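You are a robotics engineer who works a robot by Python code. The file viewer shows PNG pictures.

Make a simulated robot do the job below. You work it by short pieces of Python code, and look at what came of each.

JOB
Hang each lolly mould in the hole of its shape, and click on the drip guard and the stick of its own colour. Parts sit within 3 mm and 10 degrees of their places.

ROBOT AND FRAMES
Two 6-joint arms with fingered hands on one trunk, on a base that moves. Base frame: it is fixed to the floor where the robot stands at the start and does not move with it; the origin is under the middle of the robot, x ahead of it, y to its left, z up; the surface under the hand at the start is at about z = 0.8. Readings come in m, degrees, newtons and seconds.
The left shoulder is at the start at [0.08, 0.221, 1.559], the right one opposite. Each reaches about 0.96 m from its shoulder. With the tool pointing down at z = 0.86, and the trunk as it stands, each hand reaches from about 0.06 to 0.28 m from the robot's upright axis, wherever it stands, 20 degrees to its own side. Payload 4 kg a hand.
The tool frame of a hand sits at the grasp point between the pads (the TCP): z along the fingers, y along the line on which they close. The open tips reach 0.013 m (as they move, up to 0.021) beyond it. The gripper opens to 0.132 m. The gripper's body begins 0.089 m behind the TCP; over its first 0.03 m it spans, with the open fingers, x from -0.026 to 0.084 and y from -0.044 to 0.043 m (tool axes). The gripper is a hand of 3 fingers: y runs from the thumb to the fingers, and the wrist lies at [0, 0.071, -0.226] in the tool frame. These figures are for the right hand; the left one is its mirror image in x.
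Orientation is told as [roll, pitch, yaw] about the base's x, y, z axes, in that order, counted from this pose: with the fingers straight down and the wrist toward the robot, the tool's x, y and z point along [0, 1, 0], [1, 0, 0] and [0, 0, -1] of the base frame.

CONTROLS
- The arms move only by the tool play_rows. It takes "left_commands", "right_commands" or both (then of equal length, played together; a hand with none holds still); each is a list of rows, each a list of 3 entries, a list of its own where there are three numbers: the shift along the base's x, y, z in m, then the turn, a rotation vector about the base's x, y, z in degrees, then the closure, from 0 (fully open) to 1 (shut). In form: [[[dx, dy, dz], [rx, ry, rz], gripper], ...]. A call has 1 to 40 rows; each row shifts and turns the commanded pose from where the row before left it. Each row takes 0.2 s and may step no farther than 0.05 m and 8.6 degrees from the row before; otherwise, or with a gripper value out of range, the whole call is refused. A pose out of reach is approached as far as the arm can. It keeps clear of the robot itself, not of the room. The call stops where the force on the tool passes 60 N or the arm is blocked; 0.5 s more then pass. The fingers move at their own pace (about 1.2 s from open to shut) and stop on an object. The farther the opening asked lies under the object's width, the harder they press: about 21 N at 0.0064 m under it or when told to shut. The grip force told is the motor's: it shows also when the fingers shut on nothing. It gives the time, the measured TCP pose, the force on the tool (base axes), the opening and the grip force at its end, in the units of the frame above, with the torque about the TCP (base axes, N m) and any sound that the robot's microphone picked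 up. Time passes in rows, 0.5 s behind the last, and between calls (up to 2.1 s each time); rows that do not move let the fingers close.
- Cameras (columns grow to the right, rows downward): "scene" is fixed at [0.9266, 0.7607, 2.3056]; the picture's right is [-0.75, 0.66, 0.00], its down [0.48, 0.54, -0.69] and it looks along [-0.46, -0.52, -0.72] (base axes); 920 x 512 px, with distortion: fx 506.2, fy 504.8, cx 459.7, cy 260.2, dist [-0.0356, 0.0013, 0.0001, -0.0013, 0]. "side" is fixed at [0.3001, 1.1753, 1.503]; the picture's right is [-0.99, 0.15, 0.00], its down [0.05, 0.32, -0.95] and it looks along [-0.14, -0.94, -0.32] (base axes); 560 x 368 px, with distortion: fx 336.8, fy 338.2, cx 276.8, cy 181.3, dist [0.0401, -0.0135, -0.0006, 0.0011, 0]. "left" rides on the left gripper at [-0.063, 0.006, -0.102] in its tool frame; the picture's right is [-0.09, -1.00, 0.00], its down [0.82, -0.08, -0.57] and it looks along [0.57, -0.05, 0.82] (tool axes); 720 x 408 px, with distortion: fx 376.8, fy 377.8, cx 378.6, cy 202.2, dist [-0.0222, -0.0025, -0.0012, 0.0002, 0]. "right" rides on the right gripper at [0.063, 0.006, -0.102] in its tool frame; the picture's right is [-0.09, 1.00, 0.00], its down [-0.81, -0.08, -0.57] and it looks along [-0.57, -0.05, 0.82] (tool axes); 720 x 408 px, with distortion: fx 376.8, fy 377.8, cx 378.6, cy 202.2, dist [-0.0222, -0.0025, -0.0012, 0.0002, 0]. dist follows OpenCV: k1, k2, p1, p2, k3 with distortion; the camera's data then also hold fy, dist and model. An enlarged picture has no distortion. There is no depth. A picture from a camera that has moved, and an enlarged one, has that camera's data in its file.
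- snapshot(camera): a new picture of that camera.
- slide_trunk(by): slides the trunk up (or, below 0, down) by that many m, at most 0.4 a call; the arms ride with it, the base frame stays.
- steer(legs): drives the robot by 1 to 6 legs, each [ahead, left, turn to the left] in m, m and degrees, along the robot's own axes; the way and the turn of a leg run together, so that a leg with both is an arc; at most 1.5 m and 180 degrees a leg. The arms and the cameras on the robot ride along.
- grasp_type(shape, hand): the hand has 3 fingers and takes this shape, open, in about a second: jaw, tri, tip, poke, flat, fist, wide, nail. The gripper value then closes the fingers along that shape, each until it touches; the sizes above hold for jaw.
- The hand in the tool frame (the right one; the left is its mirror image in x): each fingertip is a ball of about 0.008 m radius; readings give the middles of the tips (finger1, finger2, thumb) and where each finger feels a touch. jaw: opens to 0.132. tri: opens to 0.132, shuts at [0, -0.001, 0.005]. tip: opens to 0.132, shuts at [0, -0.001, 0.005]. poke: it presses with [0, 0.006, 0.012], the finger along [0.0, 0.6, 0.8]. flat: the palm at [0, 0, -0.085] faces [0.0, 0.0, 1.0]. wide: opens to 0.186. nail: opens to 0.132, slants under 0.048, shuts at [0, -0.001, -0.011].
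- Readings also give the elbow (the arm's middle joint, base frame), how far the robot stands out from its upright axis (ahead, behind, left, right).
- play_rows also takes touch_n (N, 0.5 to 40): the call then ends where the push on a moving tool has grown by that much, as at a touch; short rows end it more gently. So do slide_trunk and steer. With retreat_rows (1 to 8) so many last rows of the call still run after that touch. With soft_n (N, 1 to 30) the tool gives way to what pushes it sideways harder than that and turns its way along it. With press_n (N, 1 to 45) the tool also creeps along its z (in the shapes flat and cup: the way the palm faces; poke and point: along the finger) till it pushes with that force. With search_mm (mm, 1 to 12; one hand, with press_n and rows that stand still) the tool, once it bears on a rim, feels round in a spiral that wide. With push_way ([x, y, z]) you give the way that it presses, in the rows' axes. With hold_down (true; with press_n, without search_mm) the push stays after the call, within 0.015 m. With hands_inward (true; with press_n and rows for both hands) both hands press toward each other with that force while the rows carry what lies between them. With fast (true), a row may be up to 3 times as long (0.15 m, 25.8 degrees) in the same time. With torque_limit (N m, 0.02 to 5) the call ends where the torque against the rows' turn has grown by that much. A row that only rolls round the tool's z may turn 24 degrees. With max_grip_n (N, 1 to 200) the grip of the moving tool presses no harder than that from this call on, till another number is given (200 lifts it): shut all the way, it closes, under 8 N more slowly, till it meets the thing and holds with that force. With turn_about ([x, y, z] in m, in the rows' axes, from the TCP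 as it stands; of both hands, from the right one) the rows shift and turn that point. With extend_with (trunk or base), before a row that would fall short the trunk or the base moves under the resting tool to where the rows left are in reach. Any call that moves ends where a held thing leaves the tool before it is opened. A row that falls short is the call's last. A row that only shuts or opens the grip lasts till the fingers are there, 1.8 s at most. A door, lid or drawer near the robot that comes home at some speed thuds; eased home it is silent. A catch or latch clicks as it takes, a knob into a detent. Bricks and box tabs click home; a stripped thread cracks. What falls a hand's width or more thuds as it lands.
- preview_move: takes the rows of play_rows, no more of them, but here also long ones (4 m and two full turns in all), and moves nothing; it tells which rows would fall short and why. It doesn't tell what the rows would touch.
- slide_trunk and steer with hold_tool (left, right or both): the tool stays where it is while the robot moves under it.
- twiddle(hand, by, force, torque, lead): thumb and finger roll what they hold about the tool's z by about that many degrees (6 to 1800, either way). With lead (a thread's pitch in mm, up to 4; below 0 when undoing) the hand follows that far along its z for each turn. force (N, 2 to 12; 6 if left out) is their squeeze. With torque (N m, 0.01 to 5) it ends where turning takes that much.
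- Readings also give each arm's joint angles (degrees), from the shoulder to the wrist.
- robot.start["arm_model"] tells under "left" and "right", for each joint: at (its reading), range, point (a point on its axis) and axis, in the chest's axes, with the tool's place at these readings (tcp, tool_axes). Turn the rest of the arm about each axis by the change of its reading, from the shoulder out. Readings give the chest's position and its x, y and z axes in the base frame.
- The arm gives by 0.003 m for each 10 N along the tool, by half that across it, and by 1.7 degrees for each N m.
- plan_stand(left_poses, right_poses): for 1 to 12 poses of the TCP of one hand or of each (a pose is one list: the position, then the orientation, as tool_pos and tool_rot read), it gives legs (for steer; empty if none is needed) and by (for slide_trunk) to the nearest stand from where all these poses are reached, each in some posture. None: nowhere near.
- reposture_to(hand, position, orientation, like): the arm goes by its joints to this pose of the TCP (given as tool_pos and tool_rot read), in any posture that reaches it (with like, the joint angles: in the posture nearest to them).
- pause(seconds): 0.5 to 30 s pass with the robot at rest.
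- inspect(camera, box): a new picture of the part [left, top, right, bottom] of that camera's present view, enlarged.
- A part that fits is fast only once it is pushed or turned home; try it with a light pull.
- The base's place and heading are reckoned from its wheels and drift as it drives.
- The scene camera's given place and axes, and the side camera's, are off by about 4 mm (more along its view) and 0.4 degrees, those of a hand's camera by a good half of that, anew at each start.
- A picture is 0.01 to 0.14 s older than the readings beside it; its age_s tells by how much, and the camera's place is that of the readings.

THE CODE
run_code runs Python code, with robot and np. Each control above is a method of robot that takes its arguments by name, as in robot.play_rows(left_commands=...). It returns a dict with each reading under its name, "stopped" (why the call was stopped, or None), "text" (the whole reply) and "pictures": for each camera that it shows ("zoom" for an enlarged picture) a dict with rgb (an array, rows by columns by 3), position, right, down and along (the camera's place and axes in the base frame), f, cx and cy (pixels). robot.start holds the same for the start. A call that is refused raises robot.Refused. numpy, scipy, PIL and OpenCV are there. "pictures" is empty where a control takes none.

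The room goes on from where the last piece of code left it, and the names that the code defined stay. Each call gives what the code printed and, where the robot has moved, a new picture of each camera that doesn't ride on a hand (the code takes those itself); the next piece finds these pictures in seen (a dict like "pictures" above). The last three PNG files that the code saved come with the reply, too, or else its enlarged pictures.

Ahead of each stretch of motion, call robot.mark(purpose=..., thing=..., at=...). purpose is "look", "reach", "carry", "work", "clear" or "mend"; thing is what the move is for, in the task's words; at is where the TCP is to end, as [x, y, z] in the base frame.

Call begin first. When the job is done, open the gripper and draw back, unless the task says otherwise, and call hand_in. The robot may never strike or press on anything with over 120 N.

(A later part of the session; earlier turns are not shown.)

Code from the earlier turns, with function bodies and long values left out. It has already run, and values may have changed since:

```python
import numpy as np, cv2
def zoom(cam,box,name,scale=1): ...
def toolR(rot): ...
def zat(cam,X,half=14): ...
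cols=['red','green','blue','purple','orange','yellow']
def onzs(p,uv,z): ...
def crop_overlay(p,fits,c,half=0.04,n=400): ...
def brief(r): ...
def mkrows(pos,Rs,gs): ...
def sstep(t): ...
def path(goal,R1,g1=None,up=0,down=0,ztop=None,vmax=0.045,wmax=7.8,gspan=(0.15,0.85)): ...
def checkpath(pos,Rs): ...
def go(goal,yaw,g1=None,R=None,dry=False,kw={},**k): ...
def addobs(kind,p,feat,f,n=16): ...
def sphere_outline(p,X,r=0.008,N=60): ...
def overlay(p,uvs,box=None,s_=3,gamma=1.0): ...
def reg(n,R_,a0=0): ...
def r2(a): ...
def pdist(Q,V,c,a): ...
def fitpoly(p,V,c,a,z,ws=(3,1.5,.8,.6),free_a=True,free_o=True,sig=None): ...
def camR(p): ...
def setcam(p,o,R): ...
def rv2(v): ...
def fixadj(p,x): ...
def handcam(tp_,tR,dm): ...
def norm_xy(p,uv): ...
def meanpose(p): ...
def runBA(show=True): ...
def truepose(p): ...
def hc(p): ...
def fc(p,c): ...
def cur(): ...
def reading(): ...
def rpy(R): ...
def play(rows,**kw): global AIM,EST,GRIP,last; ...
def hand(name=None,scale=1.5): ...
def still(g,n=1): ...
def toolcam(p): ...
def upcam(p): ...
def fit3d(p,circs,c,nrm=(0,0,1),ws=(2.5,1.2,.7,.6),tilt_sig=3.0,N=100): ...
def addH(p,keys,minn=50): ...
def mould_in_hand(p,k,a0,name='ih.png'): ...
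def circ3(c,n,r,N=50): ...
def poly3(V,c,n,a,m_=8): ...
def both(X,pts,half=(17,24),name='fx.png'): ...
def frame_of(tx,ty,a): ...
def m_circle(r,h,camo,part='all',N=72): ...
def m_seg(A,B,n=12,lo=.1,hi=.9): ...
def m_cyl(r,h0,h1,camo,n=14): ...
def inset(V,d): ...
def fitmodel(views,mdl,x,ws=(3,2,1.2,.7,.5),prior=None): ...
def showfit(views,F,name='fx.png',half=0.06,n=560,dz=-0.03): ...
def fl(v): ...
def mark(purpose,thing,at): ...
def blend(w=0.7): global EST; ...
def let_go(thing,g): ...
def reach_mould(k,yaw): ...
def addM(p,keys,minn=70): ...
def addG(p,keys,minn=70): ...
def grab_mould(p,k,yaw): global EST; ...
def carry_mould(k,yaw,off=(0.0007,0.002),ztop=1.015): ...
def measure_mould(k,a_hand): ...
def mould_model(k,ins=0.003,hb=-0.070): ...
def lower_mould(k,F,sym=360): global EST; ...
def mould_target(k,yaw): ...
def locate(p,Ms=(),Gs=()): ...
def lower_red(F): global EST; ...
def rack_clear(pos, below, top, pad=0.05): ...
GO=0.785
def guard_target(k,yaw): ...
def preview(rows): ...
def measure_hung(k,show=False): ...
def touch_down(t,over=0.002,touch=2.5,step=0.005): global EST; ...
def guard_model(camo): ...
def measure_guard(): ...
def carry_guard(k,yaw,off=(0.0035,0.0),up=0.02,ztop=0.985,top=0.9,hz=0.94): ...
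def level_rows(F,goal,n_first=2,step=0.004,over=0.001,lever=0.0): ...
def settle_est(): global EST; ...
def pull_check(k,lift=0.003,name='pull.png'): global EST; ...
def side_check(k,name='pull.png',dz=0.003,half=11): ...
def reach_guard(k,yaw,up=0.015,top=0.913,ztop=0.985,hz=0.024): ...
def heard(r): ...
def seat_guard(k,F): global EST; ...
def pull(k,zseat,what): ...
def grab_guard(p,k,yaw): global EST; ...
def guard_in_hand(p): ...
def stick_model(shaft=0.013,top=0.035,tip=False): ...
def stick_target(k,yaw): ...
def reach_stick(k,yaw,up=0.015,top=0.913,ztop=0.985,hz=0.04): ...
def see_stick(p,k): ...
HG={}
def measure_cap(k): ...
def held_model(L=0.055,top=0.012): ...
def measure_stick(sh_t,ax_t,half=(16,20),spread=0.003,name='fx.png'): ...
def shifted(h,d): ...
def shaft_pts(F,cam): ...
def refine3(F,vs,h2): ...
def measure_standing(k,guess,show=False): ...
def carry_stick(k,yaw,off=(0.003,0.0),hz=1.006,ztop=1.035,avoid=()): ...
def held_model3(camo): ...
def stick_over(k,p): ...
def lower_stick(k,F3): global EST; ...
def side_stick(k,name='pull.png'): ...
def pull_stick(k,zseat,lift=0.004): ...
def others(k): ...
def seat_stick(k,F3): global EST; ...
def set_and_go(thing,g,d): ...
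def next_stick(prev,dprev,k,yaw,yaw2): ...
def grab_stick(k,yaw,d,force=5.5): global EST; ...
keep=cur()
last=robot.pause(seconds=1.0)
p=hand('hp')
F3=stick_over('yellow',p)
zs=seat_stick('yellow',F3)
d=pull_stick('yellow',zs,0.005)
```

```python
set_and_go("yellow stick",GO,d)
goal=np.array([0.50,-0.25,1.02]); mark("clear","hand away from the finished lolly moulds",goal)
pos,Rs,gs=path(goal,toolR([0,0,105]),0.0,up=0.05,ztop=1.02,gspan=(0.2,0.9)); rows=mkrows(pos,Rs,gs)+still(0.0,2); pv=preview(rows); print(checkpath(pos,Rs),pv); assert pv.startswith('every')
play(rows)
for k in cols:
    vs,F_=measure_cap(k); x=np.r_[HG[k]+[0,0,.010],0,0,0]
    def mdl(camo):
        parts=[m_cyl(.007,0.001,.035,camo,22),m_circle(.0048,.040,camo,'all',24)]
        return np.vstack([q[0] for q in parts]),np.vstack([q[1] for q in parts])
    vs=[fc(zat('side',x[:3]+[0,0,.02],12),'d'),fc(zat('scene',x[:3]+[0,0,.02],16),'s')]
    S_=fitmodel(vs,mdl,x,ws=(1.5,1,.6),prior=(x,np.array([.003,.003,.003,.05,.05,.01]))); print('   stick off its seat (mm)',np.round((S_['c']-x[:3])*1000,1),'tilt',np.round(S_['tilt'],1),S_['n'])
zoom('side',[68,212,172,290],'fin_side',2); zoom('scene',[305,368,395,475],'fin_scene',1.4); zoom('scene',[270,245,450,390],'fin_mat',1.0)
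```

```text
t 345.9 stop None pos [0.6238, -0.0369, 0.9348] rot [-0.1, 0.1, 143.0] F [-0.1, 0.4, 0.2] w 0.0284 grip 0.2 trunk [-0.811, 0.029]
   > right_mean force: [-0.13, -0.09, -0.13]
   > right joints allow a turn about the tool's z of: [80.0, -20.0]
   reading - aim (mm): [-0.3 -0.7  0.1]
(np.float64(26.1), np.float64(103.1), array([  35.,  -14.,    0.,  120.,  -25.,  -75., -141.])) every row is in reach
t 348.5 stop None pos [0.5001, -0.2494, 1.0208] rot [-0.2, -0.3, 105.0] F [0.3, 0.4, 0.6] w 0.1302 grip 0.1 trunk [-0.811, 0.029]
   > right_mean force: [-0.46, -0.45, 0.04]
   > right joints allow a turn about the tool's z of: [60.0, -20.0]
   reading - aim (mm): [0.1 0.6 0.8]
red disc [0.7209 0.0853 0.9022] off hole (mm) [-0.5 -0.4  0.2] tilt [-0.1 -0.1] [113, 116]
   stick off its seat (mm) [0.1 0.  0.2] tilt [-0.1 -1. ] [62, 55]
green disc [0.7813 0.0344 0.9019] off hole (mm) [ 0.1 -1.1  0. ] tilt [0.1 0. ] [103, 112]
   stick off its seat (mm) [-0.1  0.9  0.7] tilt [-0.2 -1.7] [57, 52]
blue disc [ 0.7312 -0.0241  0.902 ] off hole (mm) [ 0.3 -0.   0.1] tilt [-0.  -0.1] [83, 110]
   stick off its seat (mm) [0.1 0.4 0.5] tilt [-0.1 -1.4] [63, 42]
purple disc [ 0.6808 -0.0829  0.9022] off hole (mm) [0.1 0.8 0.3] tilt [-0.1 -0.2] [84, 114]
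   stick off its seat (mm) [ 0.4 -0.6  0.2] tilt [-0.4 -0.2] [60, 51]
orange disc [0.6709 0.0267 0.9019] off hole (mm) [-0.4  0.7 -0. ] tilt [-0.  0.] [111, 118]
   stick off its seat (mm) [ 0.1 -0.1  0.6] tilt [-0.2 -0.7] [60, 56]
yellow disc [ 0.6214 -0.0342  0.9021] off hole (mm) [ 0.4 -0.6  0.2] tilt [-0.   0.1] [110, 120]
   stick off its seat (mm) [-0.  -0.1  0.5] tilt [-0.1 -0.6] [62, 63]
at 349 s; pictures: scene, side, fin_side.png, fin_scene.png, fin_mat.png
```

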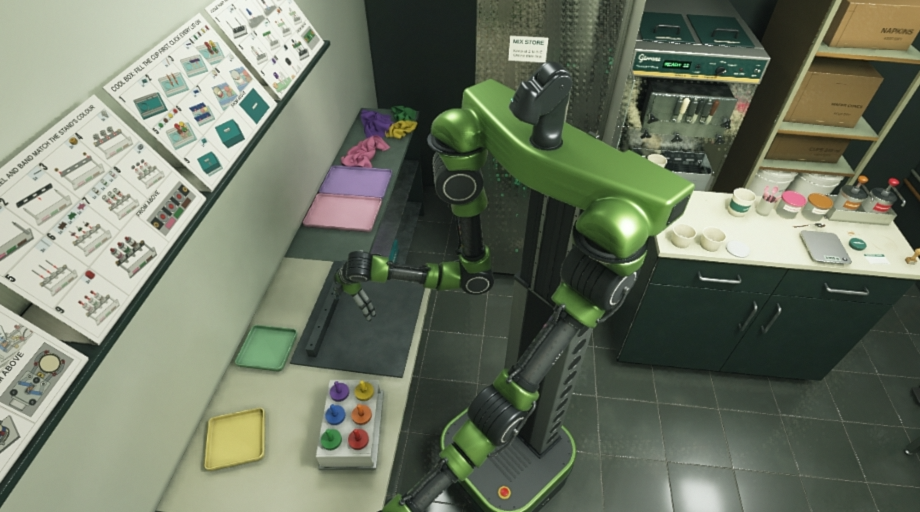

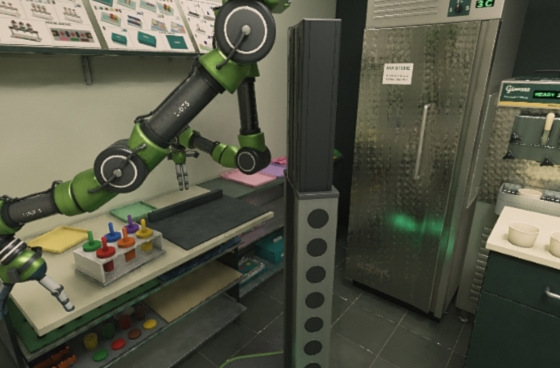

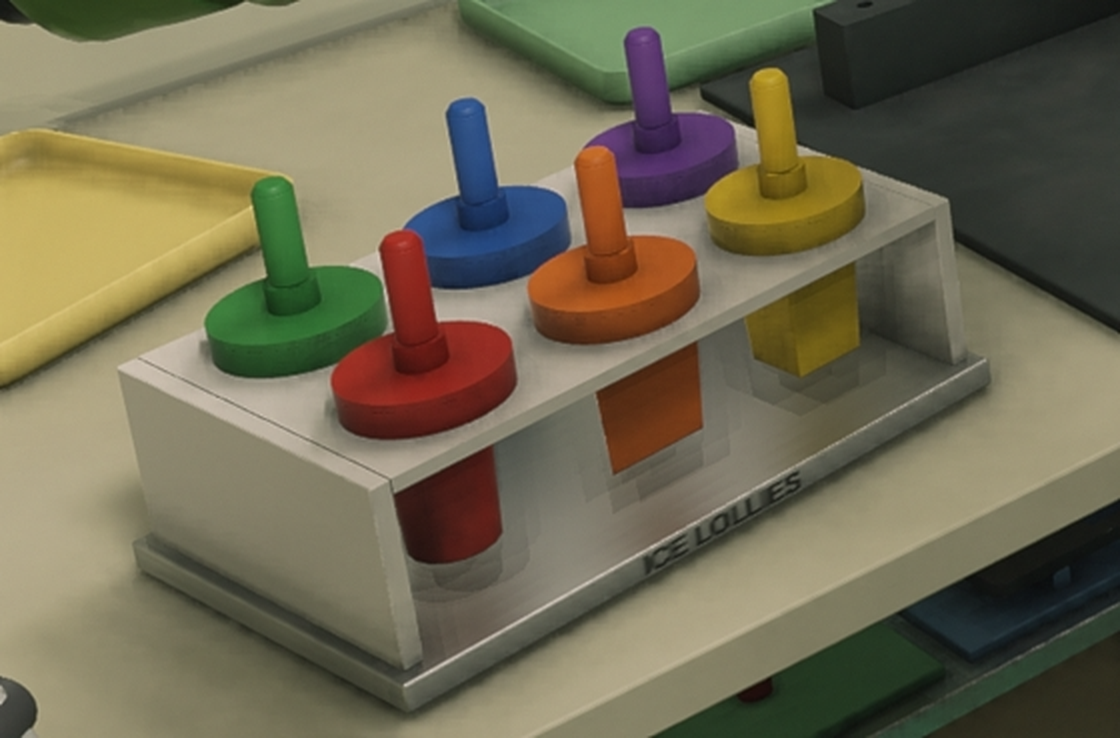

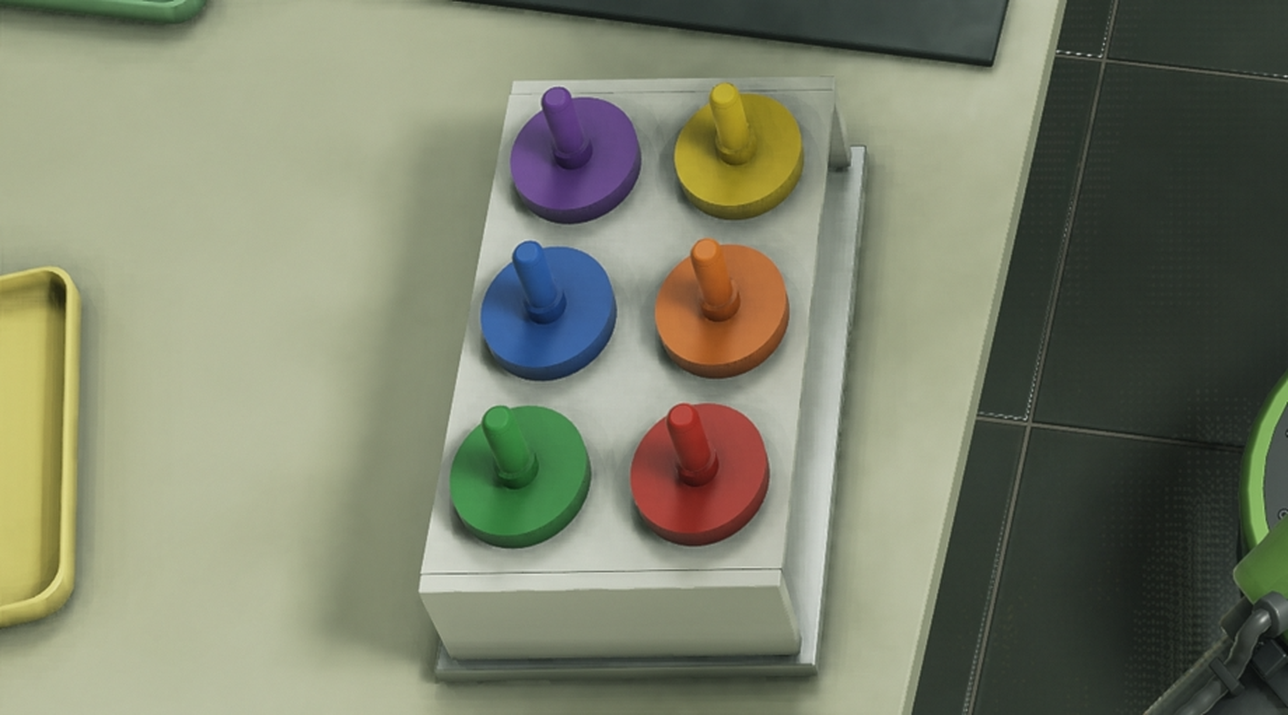

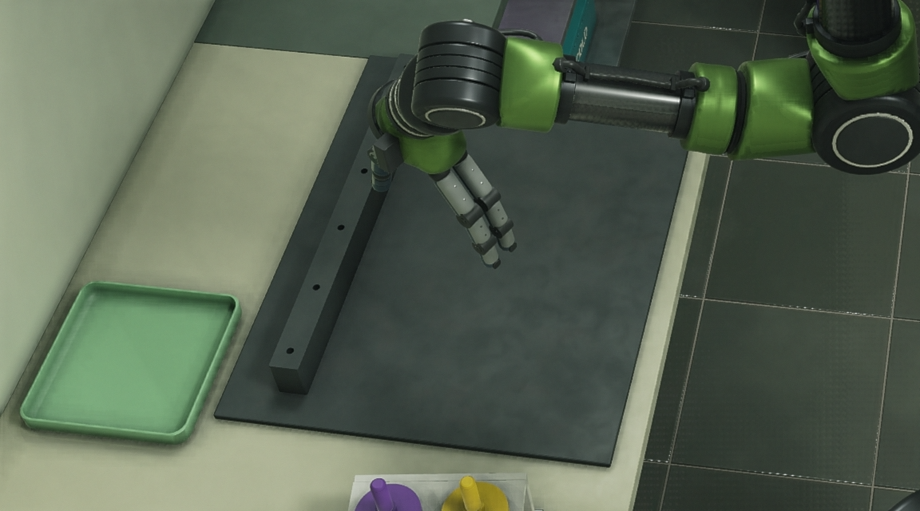

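Request:
hand_in()

```text
Handed in.
```

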